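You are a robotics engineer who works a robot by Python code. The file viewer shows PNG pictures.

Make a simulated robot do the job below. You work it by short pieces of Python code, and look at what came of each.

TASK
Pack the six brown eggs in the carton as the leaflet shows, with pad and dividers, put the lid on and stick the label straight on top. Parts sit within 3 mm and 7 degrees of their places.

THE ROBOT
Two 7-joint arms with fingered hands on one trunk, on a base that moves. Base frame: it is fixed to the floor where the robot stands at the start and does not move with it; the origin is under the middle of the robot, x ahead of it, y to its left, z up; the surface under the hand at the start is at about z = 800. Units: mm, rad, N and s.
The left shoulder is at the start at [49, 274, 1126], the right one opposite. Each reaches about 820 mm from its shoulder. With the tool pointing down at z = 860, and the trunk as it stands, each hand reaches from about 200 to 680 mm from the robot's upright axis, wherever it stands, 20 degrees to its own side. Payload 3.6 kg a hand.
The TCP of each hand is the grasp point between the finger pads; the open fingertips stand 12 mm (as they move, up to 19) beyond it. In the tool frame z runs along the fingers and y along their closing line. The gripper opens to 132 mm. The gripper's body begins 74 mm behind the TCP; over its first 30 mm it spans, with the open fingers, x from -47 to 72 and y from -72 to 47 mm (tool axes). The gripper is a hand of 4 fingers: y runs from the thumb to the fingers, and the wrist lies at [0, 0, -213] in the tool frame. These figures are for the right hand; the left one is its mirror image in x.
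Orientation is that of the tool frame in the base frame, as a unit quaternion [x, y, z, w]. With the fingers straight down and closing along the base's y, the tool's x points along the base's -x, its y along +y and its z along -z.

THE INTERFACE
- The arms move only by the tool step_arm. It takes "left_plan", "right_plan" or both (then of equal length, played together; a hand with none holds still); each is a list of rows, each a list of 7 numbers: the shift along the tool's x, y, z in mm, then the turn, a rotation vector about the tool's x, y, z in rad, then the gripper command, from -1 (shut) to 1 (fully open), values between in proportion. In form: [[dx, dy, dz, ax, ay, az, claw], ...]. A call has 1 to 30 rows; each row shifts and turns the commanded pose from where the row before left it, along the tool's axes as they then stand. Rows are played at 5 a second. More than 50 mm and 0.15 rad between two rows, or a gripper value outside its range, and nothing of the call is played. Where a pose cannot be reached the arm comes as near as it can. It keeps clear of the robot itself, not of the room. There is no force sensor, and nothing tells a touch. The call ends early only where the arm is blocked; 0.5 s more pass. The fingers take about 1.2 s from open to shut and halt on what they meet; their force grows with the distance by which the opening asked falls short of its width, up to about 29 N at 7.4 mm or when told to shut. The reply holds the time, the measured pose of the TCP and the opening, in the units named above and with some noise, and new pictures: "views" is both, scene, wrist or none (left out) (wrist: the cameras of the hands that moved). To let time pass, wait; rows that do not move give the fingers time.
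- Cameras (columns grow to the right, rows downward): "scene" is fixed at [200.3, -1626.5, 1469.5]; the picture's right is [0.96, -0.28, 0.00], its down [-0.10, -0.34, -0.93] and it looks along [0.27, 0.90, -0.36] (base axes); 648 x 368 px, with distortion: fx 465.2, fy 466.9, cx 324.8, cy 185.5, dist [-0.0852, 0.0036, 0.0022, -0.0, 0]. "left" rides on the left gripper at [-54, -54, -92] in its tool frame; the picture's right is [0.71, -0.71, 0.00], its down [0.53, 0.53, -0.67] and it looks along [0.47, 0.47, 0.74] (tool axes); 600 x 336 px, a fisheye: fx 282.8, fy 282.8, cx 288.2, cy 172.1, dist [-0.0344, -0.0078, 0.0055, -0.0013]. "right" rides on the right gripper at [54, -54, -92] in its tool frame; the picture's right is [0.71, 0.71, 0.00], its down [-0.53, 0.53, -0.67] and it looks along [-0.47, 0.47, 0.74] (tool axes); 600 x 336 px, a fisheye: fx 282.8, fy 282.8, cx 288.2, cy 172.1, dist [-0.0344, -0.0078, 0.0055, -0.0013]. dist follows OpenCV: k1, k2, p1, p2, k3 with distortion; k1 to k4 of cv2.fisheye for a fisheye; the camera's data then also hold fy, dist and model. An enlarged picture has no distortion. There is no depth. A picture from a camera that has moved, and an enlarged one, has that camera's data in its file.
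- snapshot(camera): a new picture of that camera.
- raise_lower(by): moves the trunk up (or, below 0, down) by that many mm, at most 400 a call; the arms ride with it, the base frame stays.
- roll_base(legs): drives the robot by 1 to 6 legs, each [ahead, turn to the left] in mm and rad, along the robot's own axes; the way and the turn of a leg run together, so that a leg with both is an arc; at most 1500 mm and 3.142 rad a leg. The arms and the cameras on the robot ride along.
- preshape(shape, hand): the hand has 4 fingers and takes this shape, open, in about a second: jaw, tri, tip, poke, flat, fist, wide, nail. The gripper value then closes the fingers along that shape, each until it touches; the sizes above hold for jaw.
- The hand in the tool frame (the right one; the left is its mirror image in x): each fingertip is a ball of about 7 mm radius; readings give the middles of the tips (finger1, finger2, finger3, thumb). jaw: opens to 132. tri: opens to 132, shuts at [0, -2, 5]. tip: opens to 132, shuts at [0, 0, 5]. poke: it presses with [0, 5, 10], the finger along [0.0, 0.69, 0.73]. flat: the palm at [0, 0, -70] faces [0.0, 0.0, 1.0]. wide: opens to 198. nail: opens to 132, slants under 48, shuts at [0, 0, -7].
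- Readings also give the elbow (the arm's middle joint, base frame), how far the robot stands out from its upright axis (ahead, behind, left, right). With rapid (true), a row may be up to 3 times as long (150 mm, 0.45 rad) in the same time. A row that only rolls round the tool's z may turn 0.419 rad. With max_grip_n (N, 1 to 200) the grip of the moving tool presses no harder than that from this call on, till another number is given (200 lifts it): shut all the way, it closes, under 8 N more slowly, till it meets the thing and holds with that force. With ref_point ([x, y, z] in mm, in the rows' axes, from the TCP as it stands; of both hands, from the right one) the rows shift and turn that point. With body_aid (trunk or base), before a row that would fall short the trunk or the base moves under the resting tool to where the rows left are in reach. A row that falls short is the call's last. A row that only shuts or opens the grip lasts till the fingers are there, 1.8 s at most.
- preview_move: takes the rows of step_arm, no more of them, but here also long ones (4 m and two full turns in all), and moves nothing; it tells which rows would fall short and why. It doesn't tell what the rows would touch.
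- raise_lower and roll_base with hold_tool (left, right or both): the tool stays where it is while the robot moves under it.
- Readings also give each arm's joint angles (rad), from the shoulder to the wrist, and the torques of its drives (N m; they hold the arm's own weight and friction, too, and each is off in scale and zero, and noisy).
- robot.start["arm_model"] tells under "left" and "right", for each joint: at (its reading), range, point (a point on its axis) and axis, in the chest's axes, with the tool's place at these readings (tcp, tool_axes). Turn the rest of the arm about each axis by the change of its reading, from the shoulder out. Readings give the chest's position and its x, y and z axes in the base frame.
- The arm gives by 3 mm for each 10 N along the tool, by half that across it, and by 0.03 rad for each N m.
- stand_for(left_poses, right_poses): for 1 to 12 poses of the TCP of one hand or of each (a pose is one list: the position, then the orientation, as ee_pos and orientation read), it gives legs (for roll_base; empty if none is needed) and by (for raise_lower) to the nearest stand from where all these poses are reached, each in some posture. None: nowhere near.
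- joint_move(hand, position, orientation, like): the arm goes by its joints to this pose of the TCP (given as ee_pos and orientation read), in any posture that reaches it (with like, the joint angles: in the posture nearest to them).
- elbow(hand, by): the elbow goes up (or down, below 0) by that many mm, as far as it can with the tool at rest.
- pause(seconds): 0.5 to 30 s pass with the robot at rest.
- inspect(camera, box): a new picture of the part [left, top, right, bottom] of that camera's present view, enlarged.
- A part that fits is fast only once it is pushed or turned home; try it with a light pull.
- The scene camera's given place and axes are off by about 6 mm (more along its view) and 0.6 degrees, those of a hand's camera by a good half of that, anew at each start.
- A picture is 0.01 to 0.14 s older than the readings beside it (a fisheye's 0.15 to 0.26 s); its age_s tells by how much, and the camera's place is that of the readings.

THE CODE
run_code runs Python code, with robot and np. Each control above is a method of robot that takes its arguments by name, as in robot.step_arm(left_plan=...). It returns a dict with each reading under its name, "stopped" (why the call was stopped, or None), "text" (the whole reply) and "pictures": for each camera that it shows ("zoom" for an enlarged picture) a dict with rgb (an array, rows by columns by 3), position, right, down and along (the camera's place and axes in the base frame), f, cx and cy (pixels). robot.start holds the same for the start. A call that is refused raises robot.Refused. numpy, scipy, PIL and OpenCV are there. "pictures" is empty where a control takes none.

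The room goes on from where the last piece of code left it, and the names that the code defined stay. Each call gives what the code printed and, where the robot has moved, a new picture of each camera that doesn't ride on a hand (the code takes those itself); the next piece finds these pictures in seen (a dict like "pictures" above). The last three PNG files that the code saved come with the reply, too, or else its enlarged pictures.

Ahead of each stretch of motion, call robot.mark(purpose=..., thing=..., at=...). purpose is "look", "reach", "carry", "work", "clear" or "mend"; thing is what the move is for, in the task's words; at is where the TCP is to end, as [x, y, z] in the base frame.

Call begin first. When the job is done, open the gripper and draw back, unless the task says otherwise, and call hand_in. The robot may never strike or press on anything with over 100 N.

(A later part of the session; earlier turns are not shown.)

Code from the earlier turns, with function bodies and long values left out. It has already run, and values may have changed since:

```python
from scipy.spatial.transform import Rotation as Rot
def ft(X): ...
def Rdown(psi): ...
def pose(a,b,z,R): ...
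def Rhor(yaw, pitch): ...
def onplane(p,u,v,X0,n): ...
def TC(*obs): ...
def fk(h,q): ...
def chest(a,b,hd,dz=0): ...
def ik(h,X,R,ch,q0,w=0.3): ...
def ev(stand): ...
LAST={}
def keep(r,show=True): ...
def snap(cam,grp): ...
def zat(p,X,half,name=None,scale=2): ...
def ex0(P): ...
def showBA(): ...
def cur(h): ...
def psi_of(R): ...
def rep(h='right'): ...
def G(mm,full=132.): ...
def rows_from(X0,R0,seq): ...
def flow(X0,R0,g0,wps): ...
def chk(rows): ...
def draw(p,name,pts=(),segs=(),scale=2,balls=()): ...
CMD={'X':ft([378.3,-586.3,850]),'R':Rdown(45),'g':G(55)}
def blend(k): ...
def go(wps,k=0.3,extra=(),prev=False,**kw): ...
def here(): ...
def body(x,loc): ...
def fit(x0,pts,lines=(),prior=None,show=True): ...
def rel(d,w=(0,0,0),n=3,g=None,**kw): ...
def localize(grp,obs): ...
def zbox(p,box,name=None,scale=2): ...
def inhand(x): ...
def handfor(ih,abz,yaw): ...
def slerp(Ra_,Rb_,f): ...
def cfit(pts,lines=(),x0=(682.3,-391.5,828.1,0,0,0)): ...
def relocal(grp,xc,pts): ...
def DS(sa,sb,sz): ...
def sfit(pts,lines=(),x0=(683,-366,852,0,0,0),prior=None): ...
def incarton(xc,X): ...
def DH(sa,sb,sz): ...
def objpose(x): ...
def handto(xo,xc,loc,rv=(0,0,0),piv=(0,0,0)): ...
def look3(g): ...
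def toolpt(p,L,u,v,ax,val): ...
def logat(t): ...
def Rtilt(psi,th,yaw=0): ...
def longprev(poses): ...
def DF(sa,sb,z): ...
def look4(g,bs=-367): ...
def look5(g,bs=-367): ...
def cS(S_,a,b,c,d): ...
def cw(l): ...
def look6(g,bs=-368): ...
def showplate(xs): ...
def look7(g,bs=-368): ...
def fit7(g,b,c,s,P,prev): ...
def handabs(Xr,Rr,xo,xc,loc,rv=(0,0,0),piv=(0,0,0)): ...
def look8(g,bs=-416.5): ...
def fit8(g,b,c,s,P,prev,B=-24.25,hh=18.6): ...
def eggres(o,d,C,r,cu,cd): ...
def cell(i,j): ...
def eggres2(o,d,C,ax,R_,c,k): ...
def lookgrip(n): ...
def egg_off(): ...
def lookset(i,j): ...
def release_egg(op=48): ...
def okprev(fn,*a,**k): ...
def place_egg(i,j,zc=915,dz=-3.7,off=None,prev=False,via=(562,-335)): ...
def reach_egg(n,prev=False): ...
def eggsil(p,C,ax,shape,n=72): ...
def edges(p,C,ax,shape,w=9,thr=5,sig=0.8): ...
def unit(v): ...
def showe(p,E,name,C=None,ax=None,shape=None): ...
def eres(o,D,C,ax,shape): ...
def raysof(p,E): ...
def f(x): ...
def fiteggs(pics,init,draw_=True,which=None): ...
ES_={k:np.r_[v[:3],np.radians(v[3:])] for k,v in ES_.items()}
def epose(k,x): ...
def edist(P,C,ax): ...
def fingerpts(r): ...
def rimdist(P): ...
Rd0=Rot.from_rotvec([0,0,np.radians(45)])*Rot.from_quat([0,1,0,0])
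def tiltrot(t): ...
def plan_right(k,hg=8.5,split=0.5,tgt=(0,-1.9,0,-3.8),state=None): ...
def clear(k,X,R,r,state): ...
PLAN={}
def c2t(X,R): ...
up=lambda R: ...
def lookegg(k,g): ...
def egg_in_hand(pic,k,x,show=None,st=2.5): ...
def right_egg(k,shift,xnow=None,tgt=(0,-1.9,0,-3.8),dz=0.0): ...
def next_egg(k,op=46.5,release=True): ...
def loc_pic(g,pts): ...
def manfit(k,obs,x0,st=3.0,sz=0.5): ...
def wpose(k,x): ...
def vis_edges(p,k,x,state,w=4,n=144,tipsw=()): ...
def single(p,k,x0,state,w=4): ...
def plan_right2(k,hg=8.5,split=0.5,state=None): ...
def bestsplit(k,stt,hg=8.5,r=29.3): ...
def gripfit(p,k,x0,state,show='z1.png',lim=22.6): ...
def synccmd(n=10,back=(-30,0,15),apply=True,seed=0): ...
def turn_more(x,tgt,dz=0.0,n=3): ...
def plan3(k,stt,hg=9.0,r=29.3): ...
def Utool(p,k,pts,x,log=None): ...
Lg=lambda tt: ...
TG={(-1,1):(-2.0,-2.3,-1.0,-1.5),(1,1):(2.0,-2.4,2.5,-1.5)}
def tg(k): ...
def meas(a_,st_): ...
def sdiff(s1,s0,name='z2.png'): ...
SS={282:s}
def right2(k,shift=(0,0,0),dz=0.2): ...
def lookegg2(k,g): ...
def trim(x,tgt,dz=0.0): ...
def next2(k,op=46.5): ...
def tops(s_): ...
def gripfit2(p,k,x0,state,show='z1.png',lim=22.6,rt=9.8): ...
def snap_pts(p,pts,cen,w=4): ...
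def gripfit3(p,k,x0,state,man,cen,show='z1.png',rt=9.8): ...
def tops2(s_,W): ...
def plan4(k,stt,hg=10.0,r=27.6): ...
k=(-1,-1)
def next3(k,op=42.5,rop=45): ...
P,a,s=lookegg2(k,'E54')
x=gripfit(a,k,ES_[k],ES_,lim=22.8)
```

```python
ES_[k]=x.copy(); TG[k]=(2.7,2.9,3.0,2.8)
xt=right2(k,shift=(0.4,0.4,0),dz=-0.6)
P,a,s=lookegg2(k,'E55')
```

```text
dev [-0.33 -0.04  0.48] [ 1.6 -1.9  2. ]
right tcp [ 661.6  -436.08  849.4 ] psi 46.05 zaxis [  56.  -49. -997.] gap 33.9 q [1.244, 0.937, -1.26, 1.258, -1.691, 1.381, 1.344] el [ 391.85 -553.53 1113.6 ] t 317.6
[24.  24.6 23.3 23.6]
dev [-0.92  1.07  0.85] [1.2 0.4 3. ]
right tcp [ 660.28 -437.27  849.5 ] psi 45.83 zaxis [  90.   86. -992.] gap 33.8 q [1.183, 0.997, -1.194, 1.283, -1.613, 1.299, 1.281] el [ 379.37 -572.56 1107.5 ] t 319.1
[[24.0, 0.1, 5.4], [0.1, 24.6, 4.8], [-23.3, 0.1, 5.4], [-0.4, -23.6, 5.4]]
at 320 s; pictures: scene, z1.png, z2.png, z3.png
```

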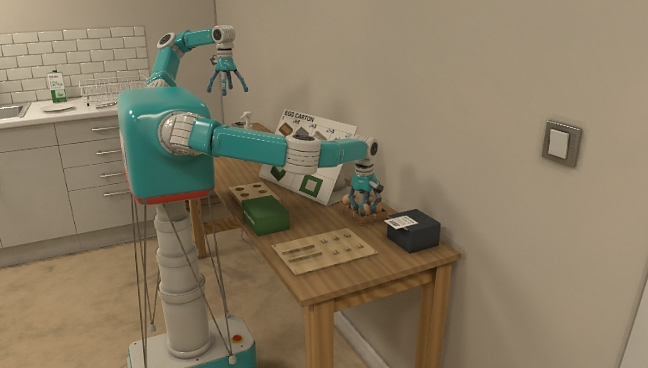

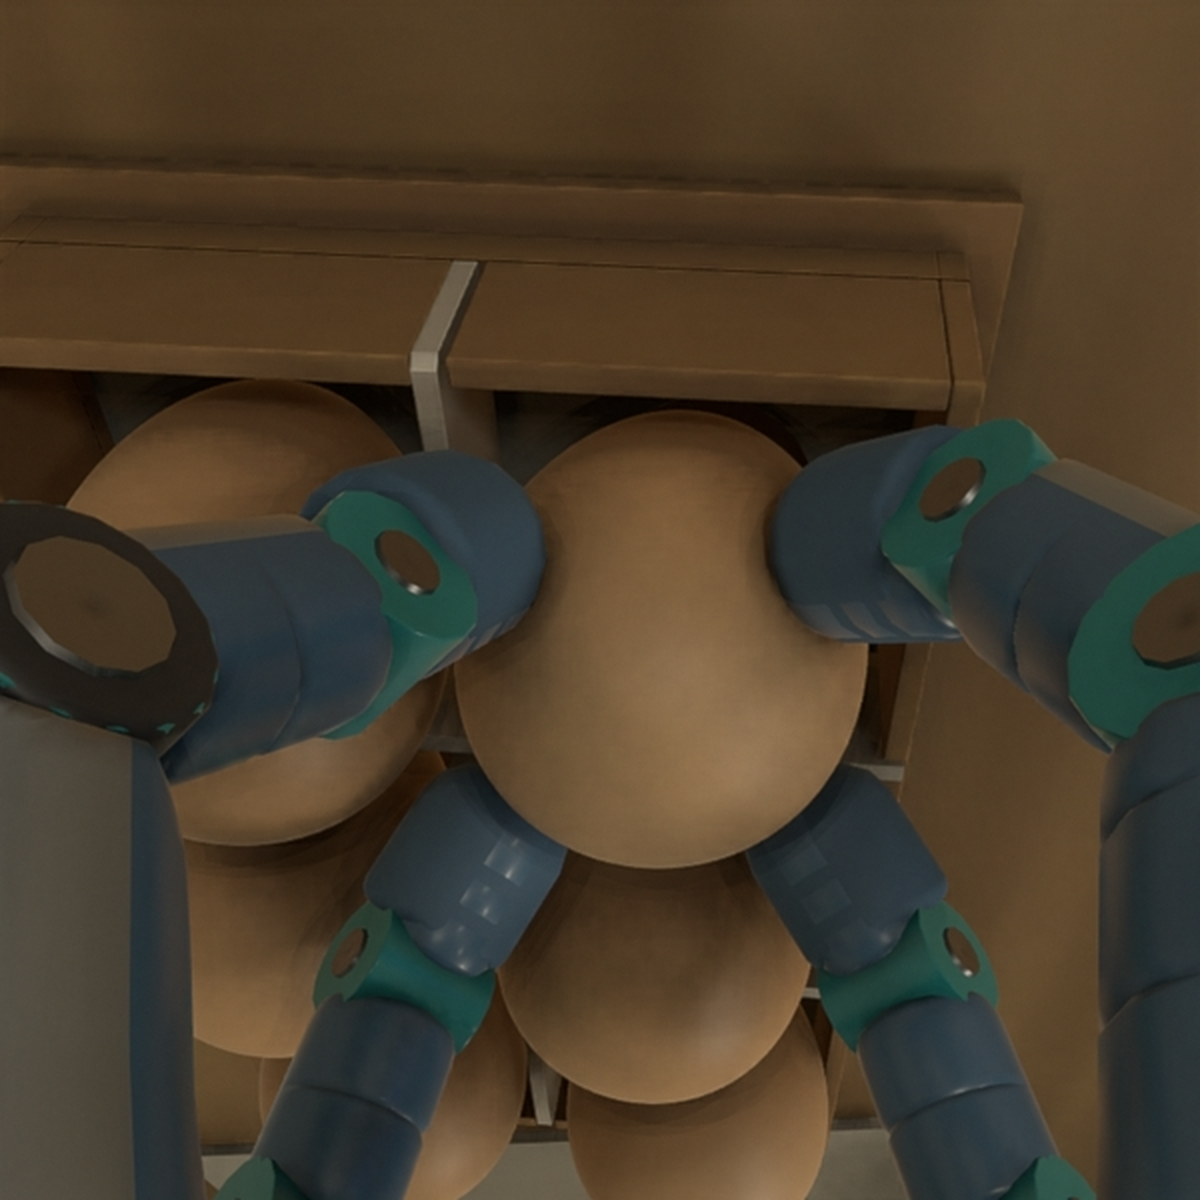

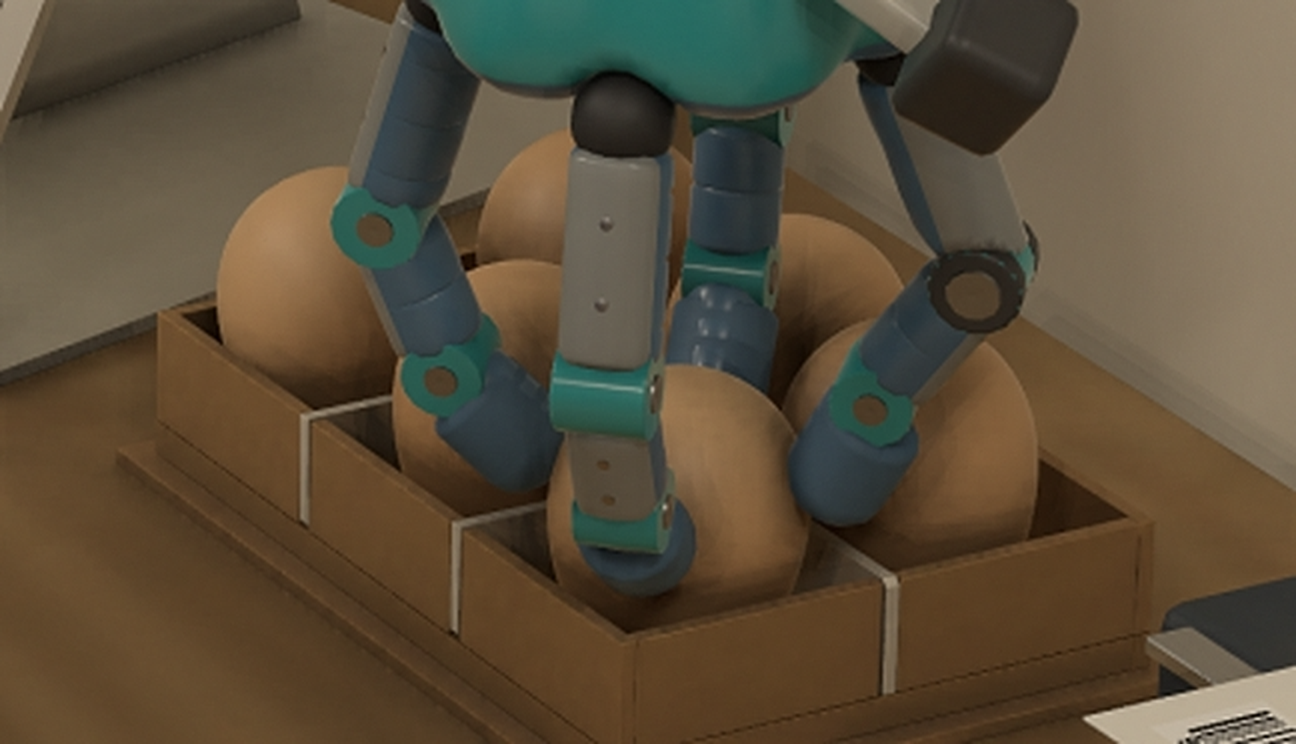

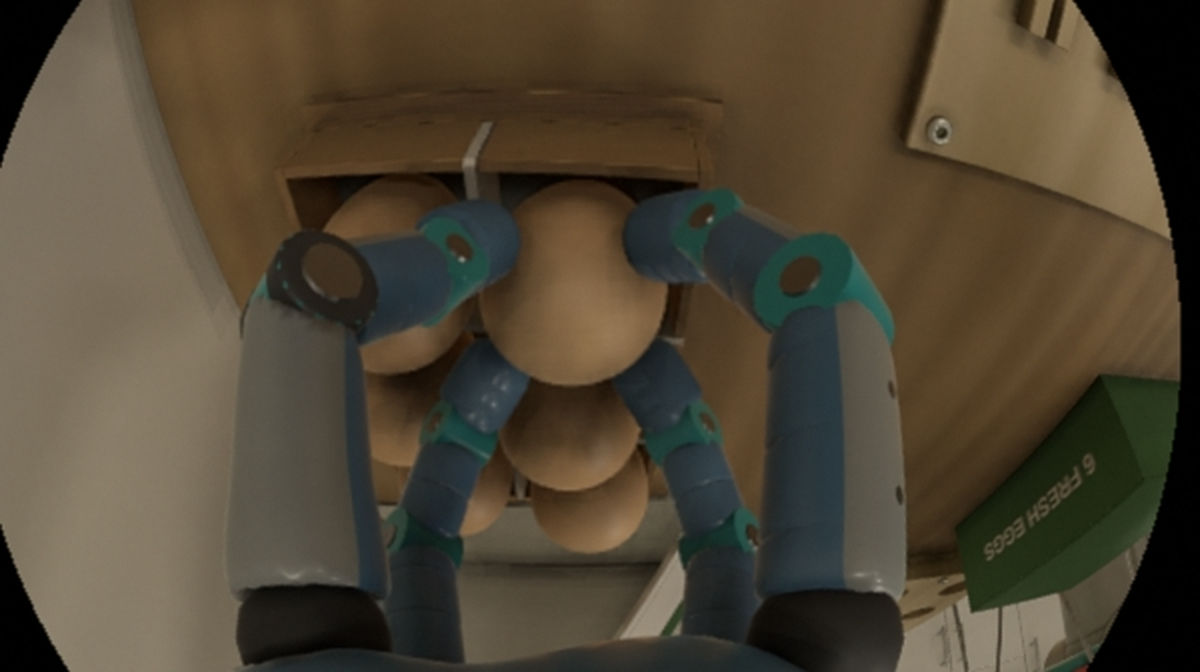

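```python
loc_pic('E55',[(a,429,355,(0,-74.35,0)),(a,985,382,(-50.15,-74.35,0)),(a,903,773,(-50.15,-24.0,0)),(P,279,169,(50.15,-74.35,0)),(a,545,1123,(0,74.35,0))])
x=gripfit2(a,k,xt,{k:xt},rt=10.5)
```

```text
loc [ 0.14  0.64  0.35 -0.17 -0.79  1.56] [-1.1  1.2  0.1  0.2  0.7 -1.9 -2.4  0.7  0.9 -0.5]
(-1, -1) off [2.01 1.84 1.86] tilt [ 3.3 -0.6] sd [0.2 0.4] n 199
at 320 s; pictures: z1.png
```

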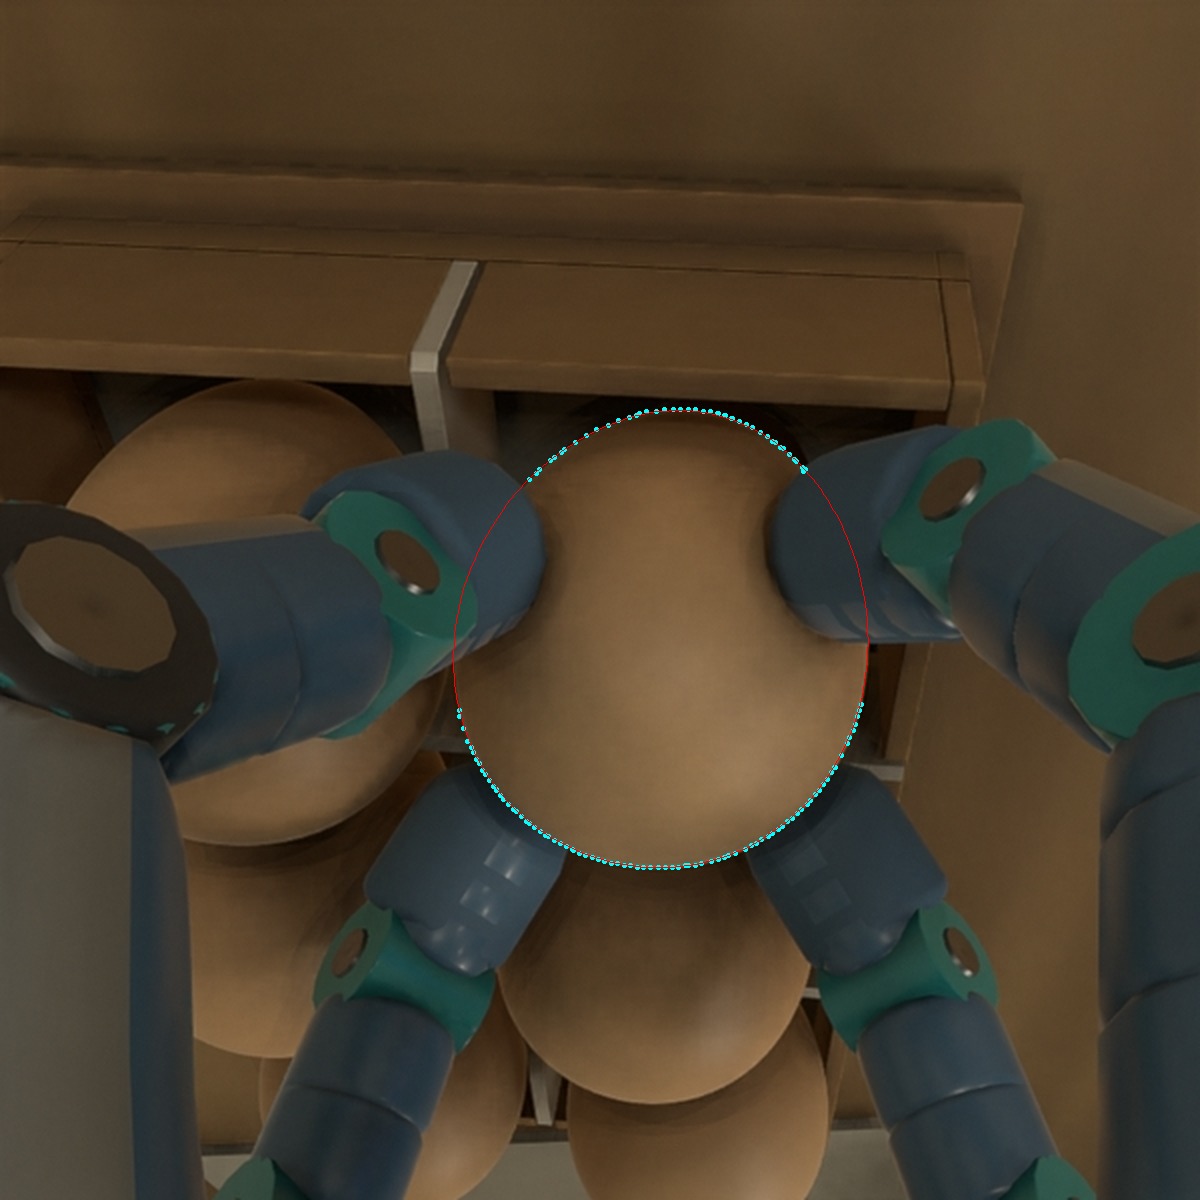

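```python
xt=turn_more(x,(2.3,2.7,3.3,2.0),dz=-0.1,n=2)
ok=release_egg(44)
t=np.array(LAST['right_fingertips']); rad=np.hypot(t[:,0],t[:,1])
if rad.min()>26.3:
    H=here(); R_=CMD['R']
    robot.mark(purpose='clear',thing='egg',at=list(map(float,ft((615,-420,900)))))
    go([(H+26*up(R_),R_,G(44),3),((648,-434,893),Rdown(32),G(60),2),((615,-420,900),Rdown(5),G(120),4)],k=0.3,extra=[G(120)]*2)
    P=snap('right','E56'); a=zat(P,ft([683,-392,830]),104,'z1.png'); S_=snap('scene','s'); s=zat(S_,ft([683,-392,835]),18,'z2.png'); SS[LAST['t']]=s
```

```text
dev [ 0.82  0.46 -0.19] [-2.6  2.  -0.1]
right tcp [ 662.29 -436.2   848.4 ] psi 45.70 zaxis [  89.   37. -995.] gap 33.8 q [1.203, 0.981, -1.216, 1.29, -1.648, 1.319, 1.314] el [ 381.46 -565.31 1109.3 ] t 320.6
dev [ 1.27  0.68 -0.69] [0.3 5.  4.5]
right tcp [ 662.74 -435.97  847.9 ] psi 45.97 zaxis [  86.   40. -996.] gap 42.4 q [1.203, 0.979, -1.216, 1.286, -1.648, 1.319, 1.312] el [ 381.46 -565.31 1109.3 ] t 321.7
radii [29.   28.3  29.11 29.21]
Traceback (most recent call last):
  File "code222", line 7, in <module>
    go([(H+26*up(R_),R_,G(44),3),((648,-434,893),Rdown(32),G(60),2),((615,-420,900),Rdown(5),G(120),4)],k=0.3,extra=[G(120)]*2)
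    ~~^^^^^^^^^^^^^^^^^^^^^^^^^^^^^^^^^^^^^^^^^^^^^^^^^^^^^^^^^^^^^^^^^^^^^^^^^^^^^^^^^^^^^^^^^^^^^^^^^^^^^^^^^^^^^^^^^^^^^^^^^
  File "code21", line 13, in go
    r=keep(robot.step_arm(right_plan=rows,views='none',**kw))
           ~~~~~~~~~~~~~~^^^^^^^^^^^^^^^^^^^^^^^^^^^^^^^^^^^
Refused: row 5 steps farther than a row can; nothing moved
at 322 s; pictures: scene
```

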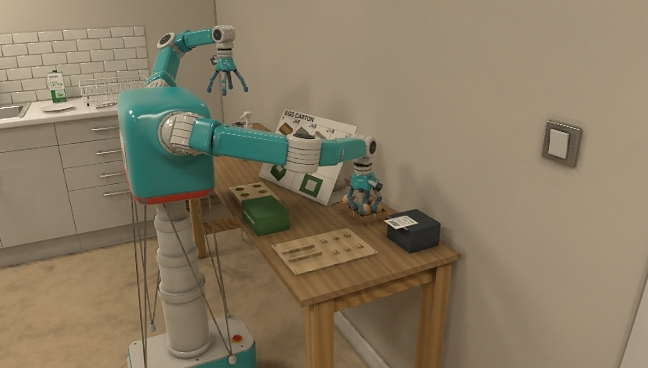

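```python
H=here(); R_=CMD['R']
go([(H+26*up(R_),R_,G(44),3),((648,-434,893),Rdown(32),G(60),3),((615,-420,900),Rdown(5),G(120),5)],k=0.3,extra=[G(120)]*2)
P=snap('right','E56'); a=zat(P,ft([683,-392,830]),104,'z1.png'); S_=snap('scene','s'); s=zat(S_,ft([683,-392,835]),18,'z2.png'); SS[LAST['t']]=s
```

```text
dev [ 0.4   0.66 -1.3 ] [-2.1 -1.9  1.9]
right tcp [ 615.4  -419.34  898.7 ] psi 5.11 zaxis [    2.    -2. -1000.] gap 119.1 q [1.264, 1.068, -1.197, 1.506, -1.593, 1.494, 2.173] el [ 375.09 -579.63 1137.7 ] t 324.8
at 325 s; pictures: scene, z1.png, z2.png
```

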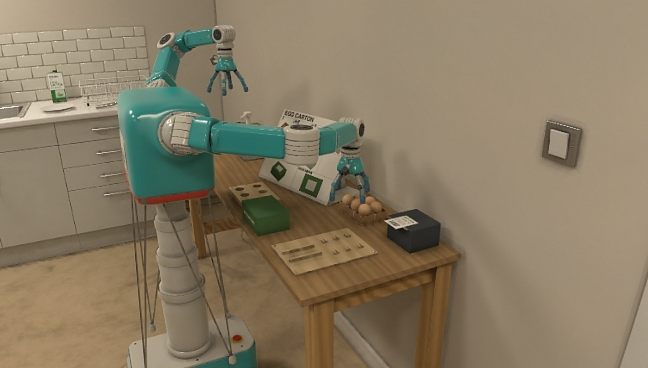

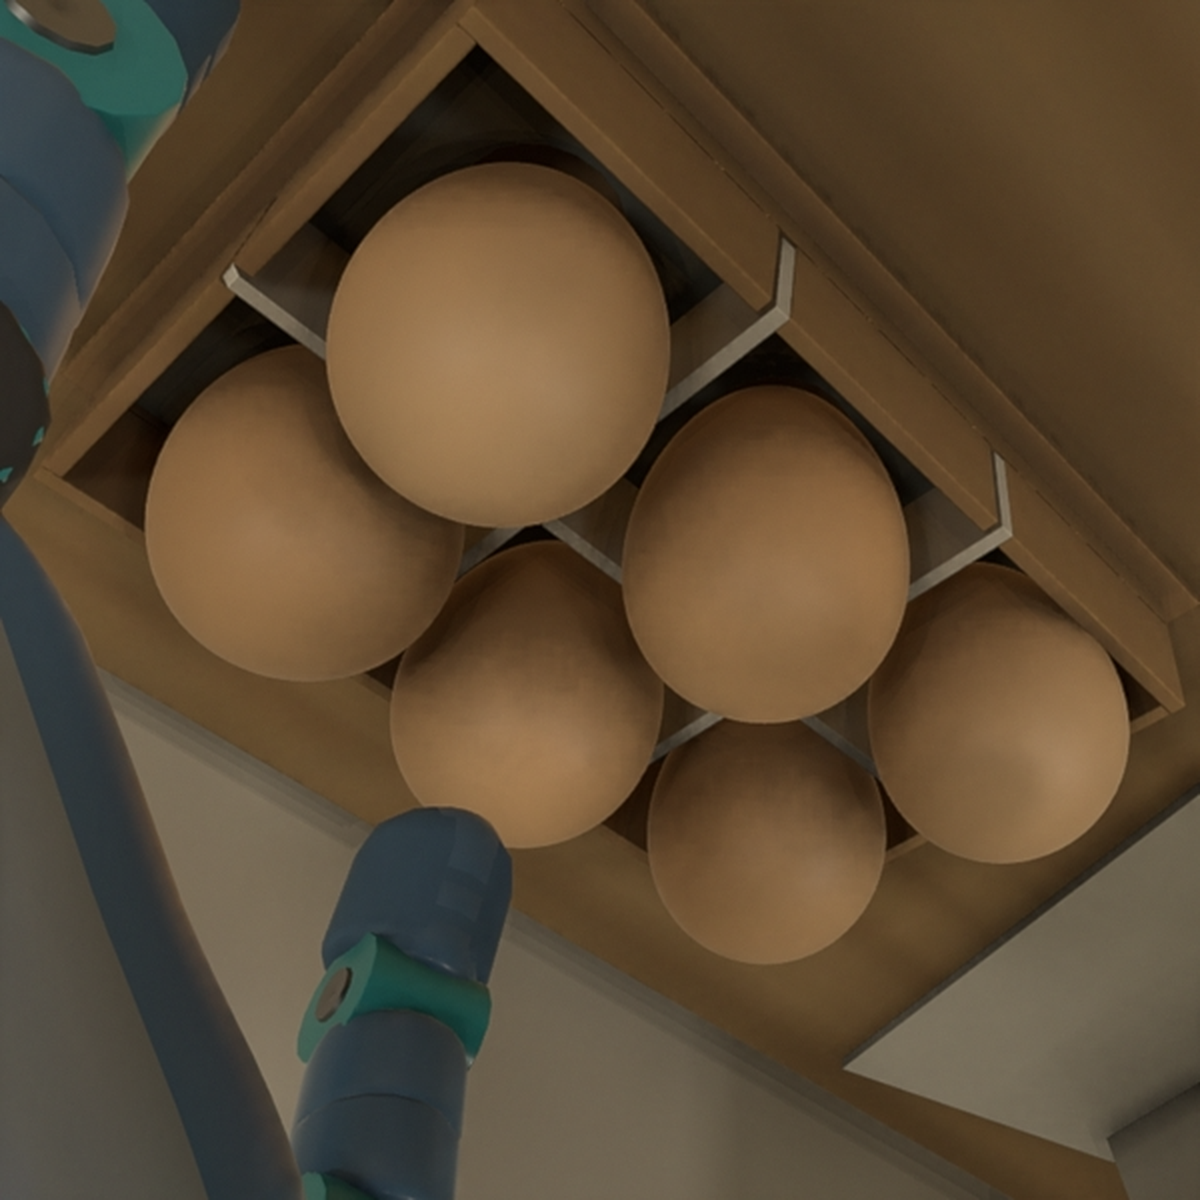

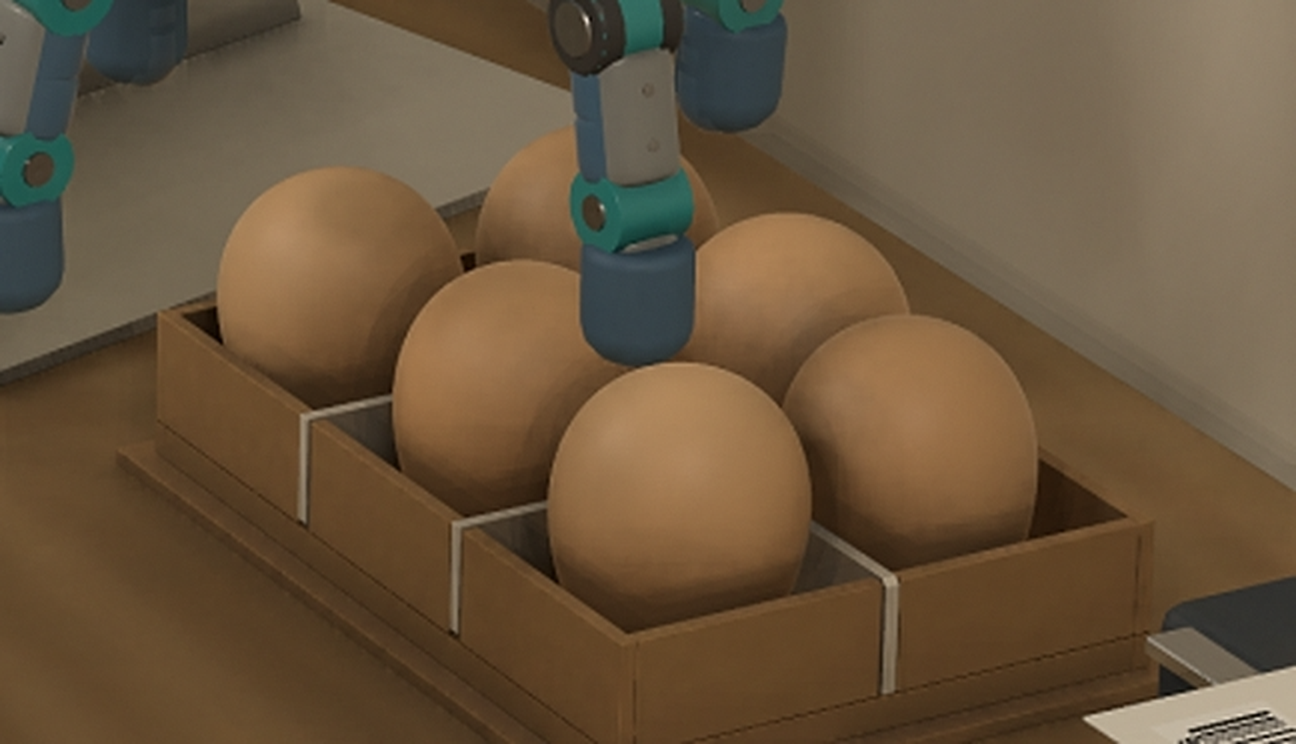

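```python
loc_pic('E56',[(a,782,315,(-50.15,-23.9,0)),(a,1005,532,(-50.15,24.5,0)),(a,229,277,(0.3,-74.35,0)),(a,1184,706,(-50.15,74.35,0)),(a,36,472,(50.15,-74.35,0))])
I0={(-1,-1):(2.6,2.7,1.7,3.5,3),(1,-1):(-2.1,2.4,1.5,-2.3,11),(-1,0):(2.3,2.3,1.5,7,7),(-1,1):(-2.2,2.2,1.6,-3,7),(1,0):(2.3,-1.3,1.7,4.4,-1),(1,1):(-2.3,-1.5,1.7,-3,-2)}
I0={kk:np.r_[v[:3],np.radians(v[3:])] for kk,v in I0.items()}
stB=fiteggs([a],I0); print(); o2=meas(a,stB)
for kk in [(-1,-1),(1,-1),(-1,1),(-1,0)]:
    r_=single(s,kk,I0[kk],I0); print('scene',kk,r_[0][:3].round(2),r_[1].round(2),np.round(r_[3:5],1))
```

```text
loc [-0.31 -0.07 -0.26 -0.54  0.22  1.1 ] [ 0.4 -0.5 -0.  -0.4 -0.8 -0.4 -0.2 -0.1  0.9  3.2]
(-1, -1) off [1.48 2.29 2.65] |2.7| tilt deg [2.4 2.4] |3.4| sd [0.4 0.4] at hole [0.5 1.3] [71] res 0.05
(1, -1) off [-2.6  1.8  1.8] |3.2| tilt deg [-4.8 12.9] |13.8| sd [0.9 0.8] at hole [-0.8 -3.1] [52] res 0.04
(-1, 0) off [0.96 1.63 2.36] |1.9| tilt deg [6.8 7.6] |10.2| sd [0.4 0.4] at hole [-1.7 -1.4] [72] res 0.05
(-1, 1) off [-3.6   1.35  2.47] |3.8| tilt deg [-5.1  6.2] |8.0| sd [0.7 1.5] at hole [-1.6 -1.1] [45] res 0.05
(1, 0) off [ 1.03 -1.76  2.78] |2.0| tilt deg [4.9 0.4] |4.9| sd [1.9 0.7] at hole [-0.9 -1.9] [37] res 0.05
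(1, 1) off [-4.96 -2.64  2.47] |5.6| tilt deg [2.8 8.1] |8.6| sd [5.7 5. ] at hole [-6.1 -5.8] [43] res 0.04

(-1, -1) [1.7  2.38 2.35] [2.6 2.4] 0.04 [ 0.38 -0.93] [-1.3  0.2  3.3  0.2]
(1, -1) [-2.65  1.78  1.83] [-4.7 12.9] -0.0 [ 0.26 -0.96] [-13.7   0.4  -1.2   0.4]
(-1, 0) [0.92 1.63 2.4 ] [6.8 7.4] -0.0 [ 0.67 -0.74] [-0.9  0.1 10.   0.2]
(-1, 1) [-3.7   1.38  2.56] [-4.8  5.1] -0.0 [ 0.83 -0.55] [-6.8  0.5  1.6  0.5]
(1, 0) [ 0.99 -1.78  2.81] [5.  0.6] -0.02 [ 0.5  -0.86] [2.  0.5 4.6 0.6]
(1, 1) [-4.71 -2.49  2.8 ] [-2.8  3.6] -0.04 [ 0.69 -0.73] [-4.5  0.6  0.4  2.5]
scene (-1, -1) [2.05 2.86 1.56] [ 0.84 -0.54] [2.4 0.3]
scene (1, -1) [-2.45  2.42  1.29] [ 0.82 -0.57] [-7.5  0.6]
scene (-1, 1) [-2.9   2.22  1.13] [ 0.86 -0.51] [-8.4  1.2]
scene (-1, 0) [1.61 3.1  2.02] [ 0.85 -0.52] [4.7 1.1]
at 325 s; pictures: z1.png
```

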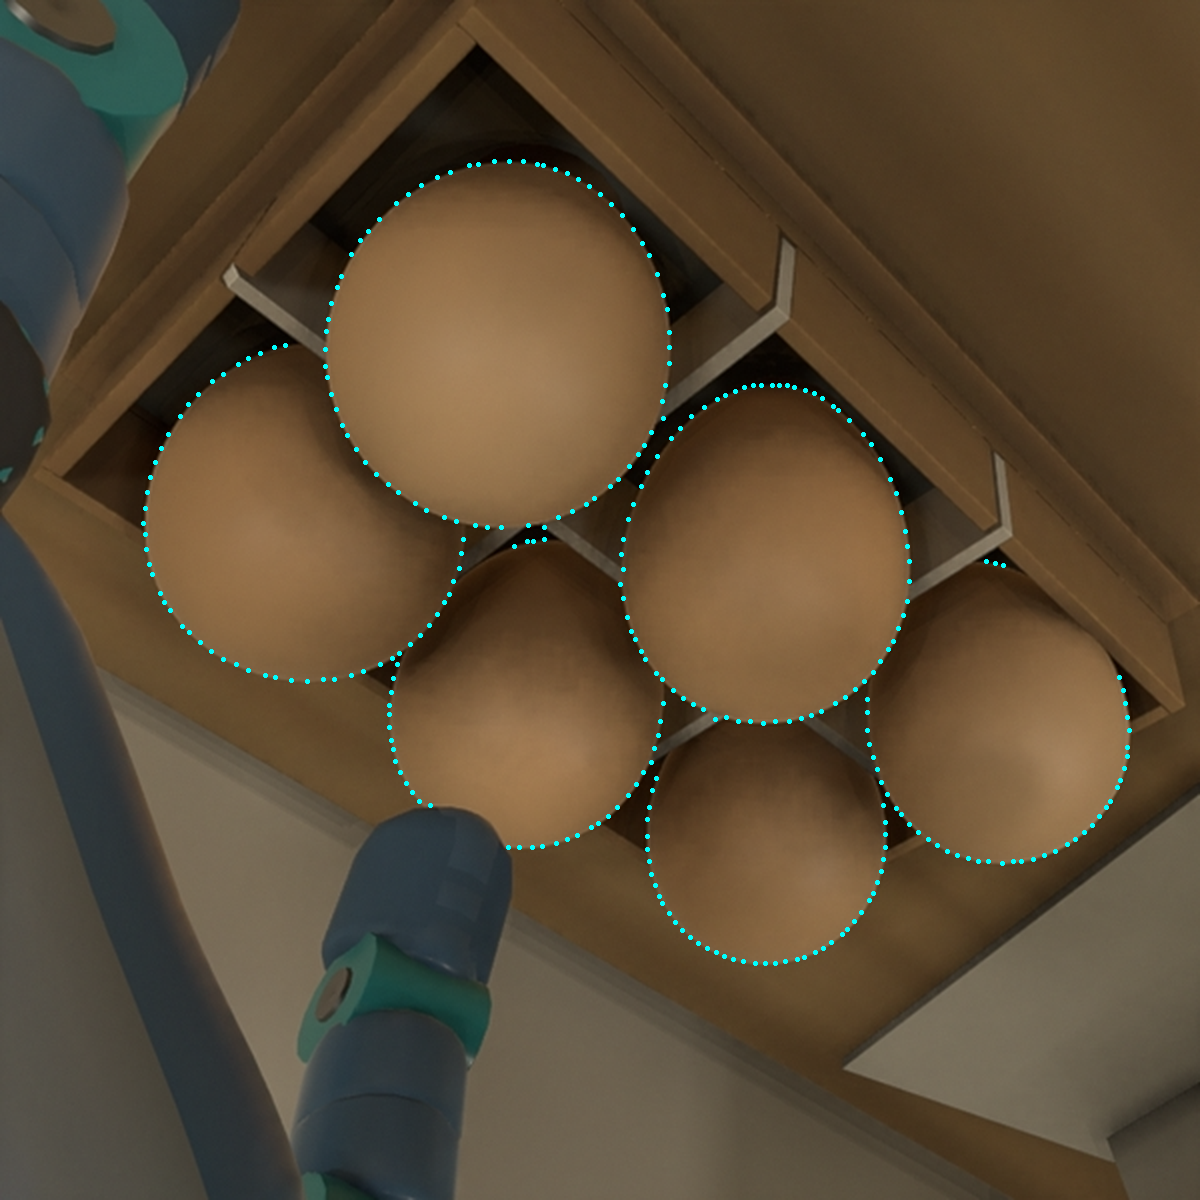

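```python
for kk,v in {(-1,-1):(2.7,2.9,1.8,2.8,2.6),(1,-1):(-1.7,2.4,1.35,-4.0,12.9),(-1,0):(2.3,2.5,1.55,6.8,7.4),(-1,1):(-2.2,2.2,1.7,-4.5,5.5),(1,0):(2.3,-1.0,1.75,5,0.5),(1,1):(-2.2,-1.0,1.8,-4,1)}.items(): ES_[kk]=np.r_[v[:3],np.radians(v[3:])]
k=(1,-1); TG[k]=(-1.8,2.7,-3.0,4.0); plan4(k,ES_,r=28.3)
A,B,xt=PLAN[k]; XA,RA_=c2t(*A); print(XA,psi_of(RA_))
robot.mark(purpose='mend',thing='egg',at=list(map(float,ft(XA))))
op=43.5
go([((688,-434,892),slerp(CMD['R'],RA_,0.8),G(50),5),(XA+24*up(RA_),RA_,G(op),3),(XA,RA_,G(op),4)],k=0.3,extra=[G(op)]*2); print(LAST['right_fingertips'])
P,a,s=lookegg2(k,'E57')
```

```text
(1, -1) (-1.8, 2.7, -3.0, 4.0) clear 1.7 (0, -3, -3) [[ 2.9  2.8  2.  38.3  3.5  2.8  5.1 39.3]
 [ 6.4  8.5 10.6  9.4  4.  12.4 13.9  5.9]]
[ 705.56 -436.59  849.08] 45.898988992994674
dev [ 1.25  0.71 -0.18] [-0.3  5.7 -4.3]
right tcp [ 706.82 -435.89  848.9 ] psi 45.65 zaxis [  46.   53. -998.] gap 43.3 q [1.272, 0.792, -1.206, 0.888, -1.606, 1.375, 1.103] el [ 416.96 -512.25 1103.4 ] t 327.6
[[27.6, -0.1, 5.6], [0.0, 28.0, 4.8], [-28.0, 0.0, 5.4], [-0.3, -29.3, 5.1]]
at 328 s; pictures: scene, z1.png, z2.png, z3.png
```

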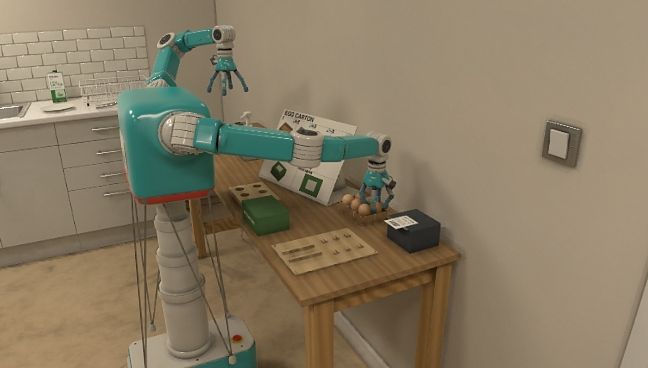

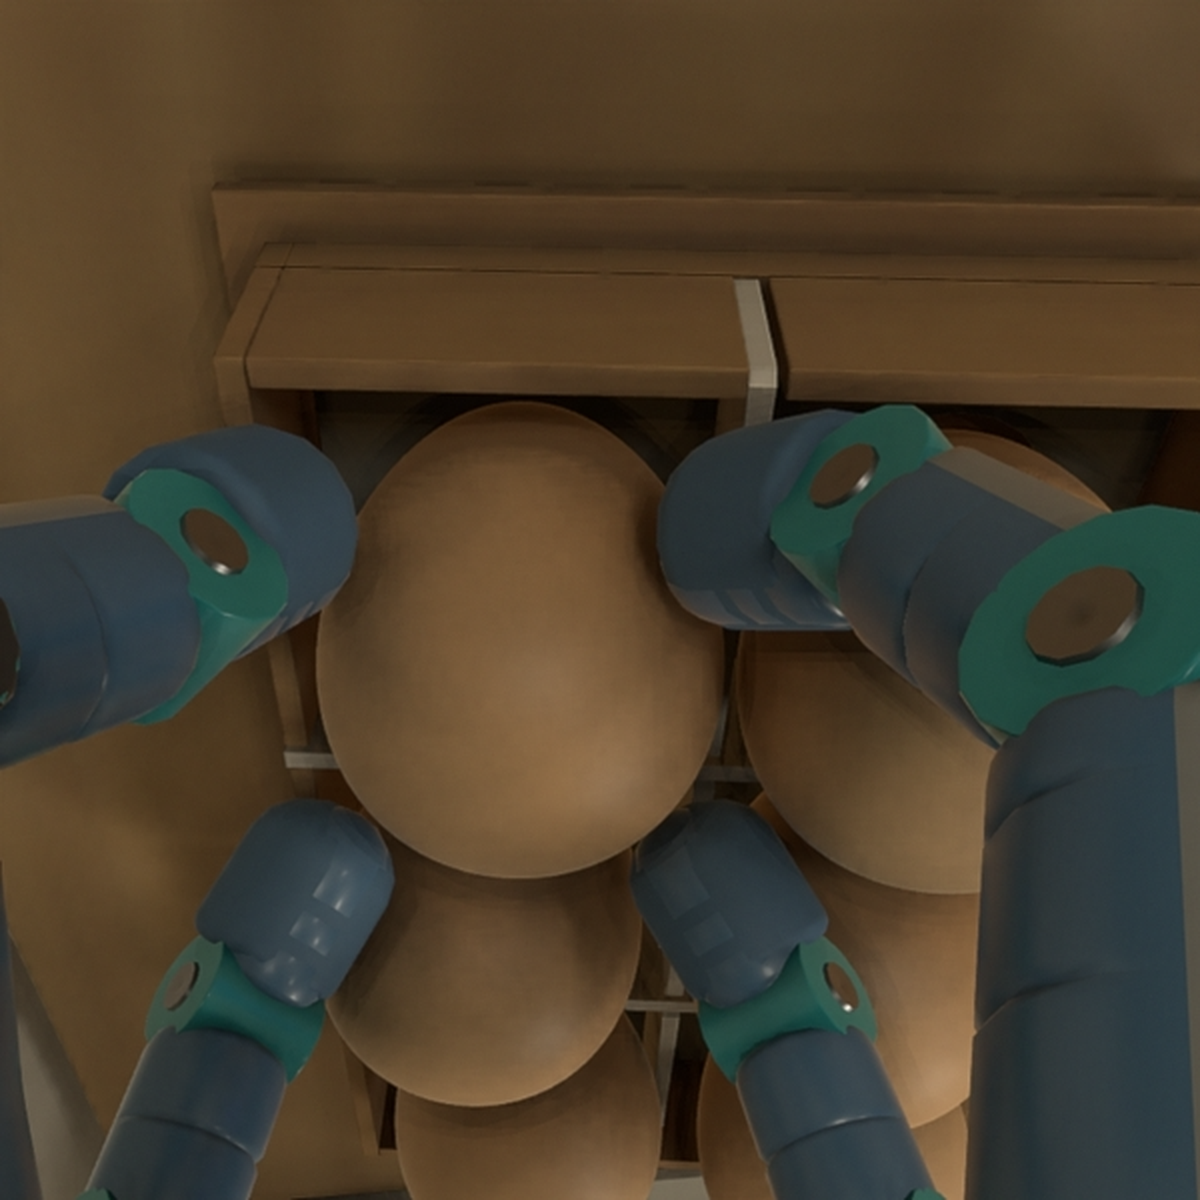

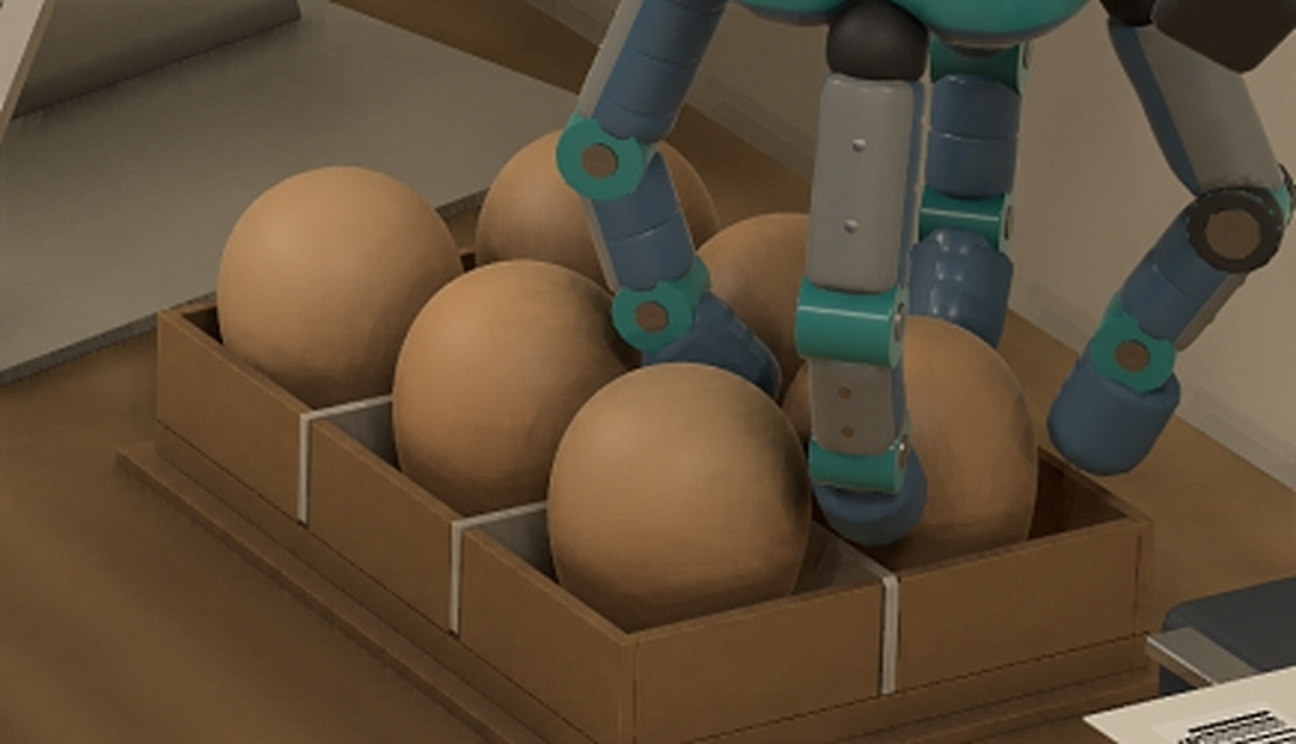

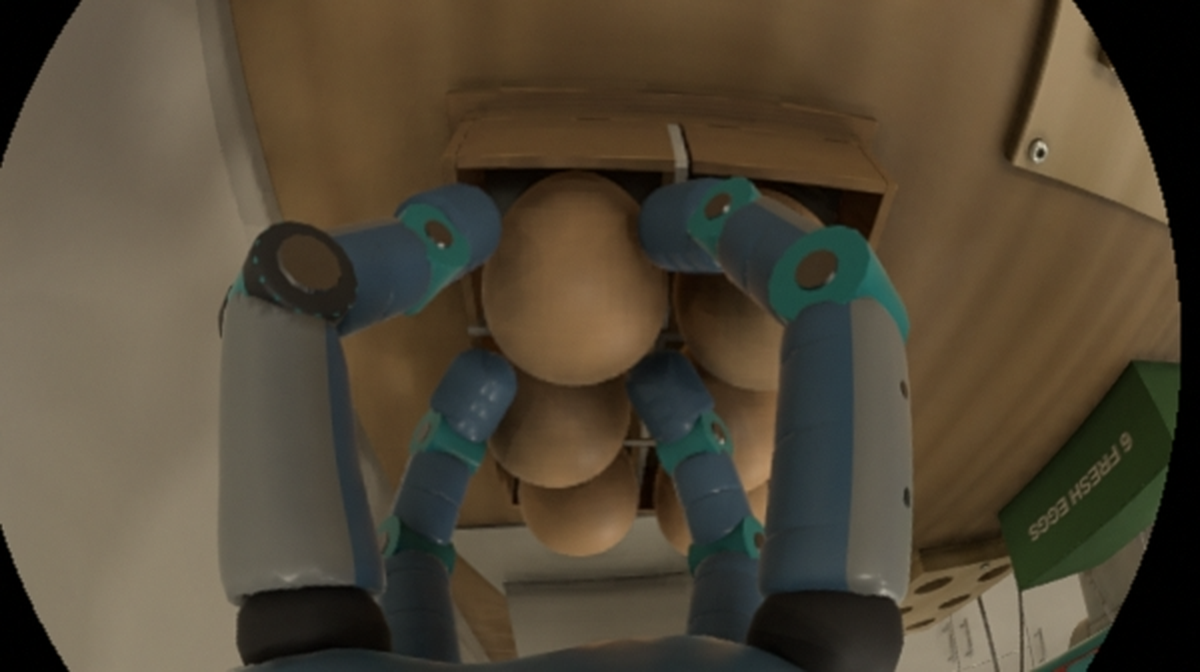

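```python
loc_pic('E57',[(a,766,369,(0,-74.35,0)),(a,215,357,(50.15,-74.35,0)),(a,285,759,(50.15,-23.9,0)),(P,897,184,(-50.15,-74.35,0)),(a,672,1006,(0,24.6,0))])
x=gripfit2(a,k,ES_[k],{k:ES_[k]},rt=10.5,show=None)
ES_[k]=x.copy(); TG[k]=(x[0]-0.05,x[1]+0.35,-3.0,5.0)
xt=right2(k,shift=(-0.7,-0.3,0),dz=-0.6)
P,a,s=lookegg2(k,'E58')
```

```text
loc [-1.    0.23 -0.24 -0.71  0.17  0.81] [ 0.6  0.2 -1.8  1.   1.8 -0.7 -0.3  0.3  0.1 -1.4]
(1, -1) off [-2.1   2.48  1.22] tilt [-1.9 11.6] sd [0.1 0.3] n 198
dev [ 1.    0.39 -0.03] [-0.2  4.  -3. ]
right tcp [ 706.24 -436.29  849.  ] psi 45.65 zaxis [  46.   53. -998.] gap 35.3 q [1.271, 0.796, -1.206, 0.894, -1.606, 1.375, 1.105] el [ 417.27 -512.81 1101.7 ] t 328.7
[22.5  23.91 24.31 23.4 ]
dev [ 1.33 -0.39  2.21] [-3.3 -1.4 -1.7]
right tcp [ 706.2  -438.82  850.8 ] psi 45.92 zaxis [  69.  164. -984.] gap 34.7 q [1.23, 0.831, -1.143, 0.892, -1.531, 1.342, 1.038] el [ 410.28 -526.61 1097.5 ] t 330.2
[[22.2, -0.3, 5.0], [0.1, 22.9, 3.5], [-22.6, 0.6, 5.1], [-1.0, -22.0, 3.1]]
at 330 s; pictures: scene, z1.png, z2.png, z3.png
```

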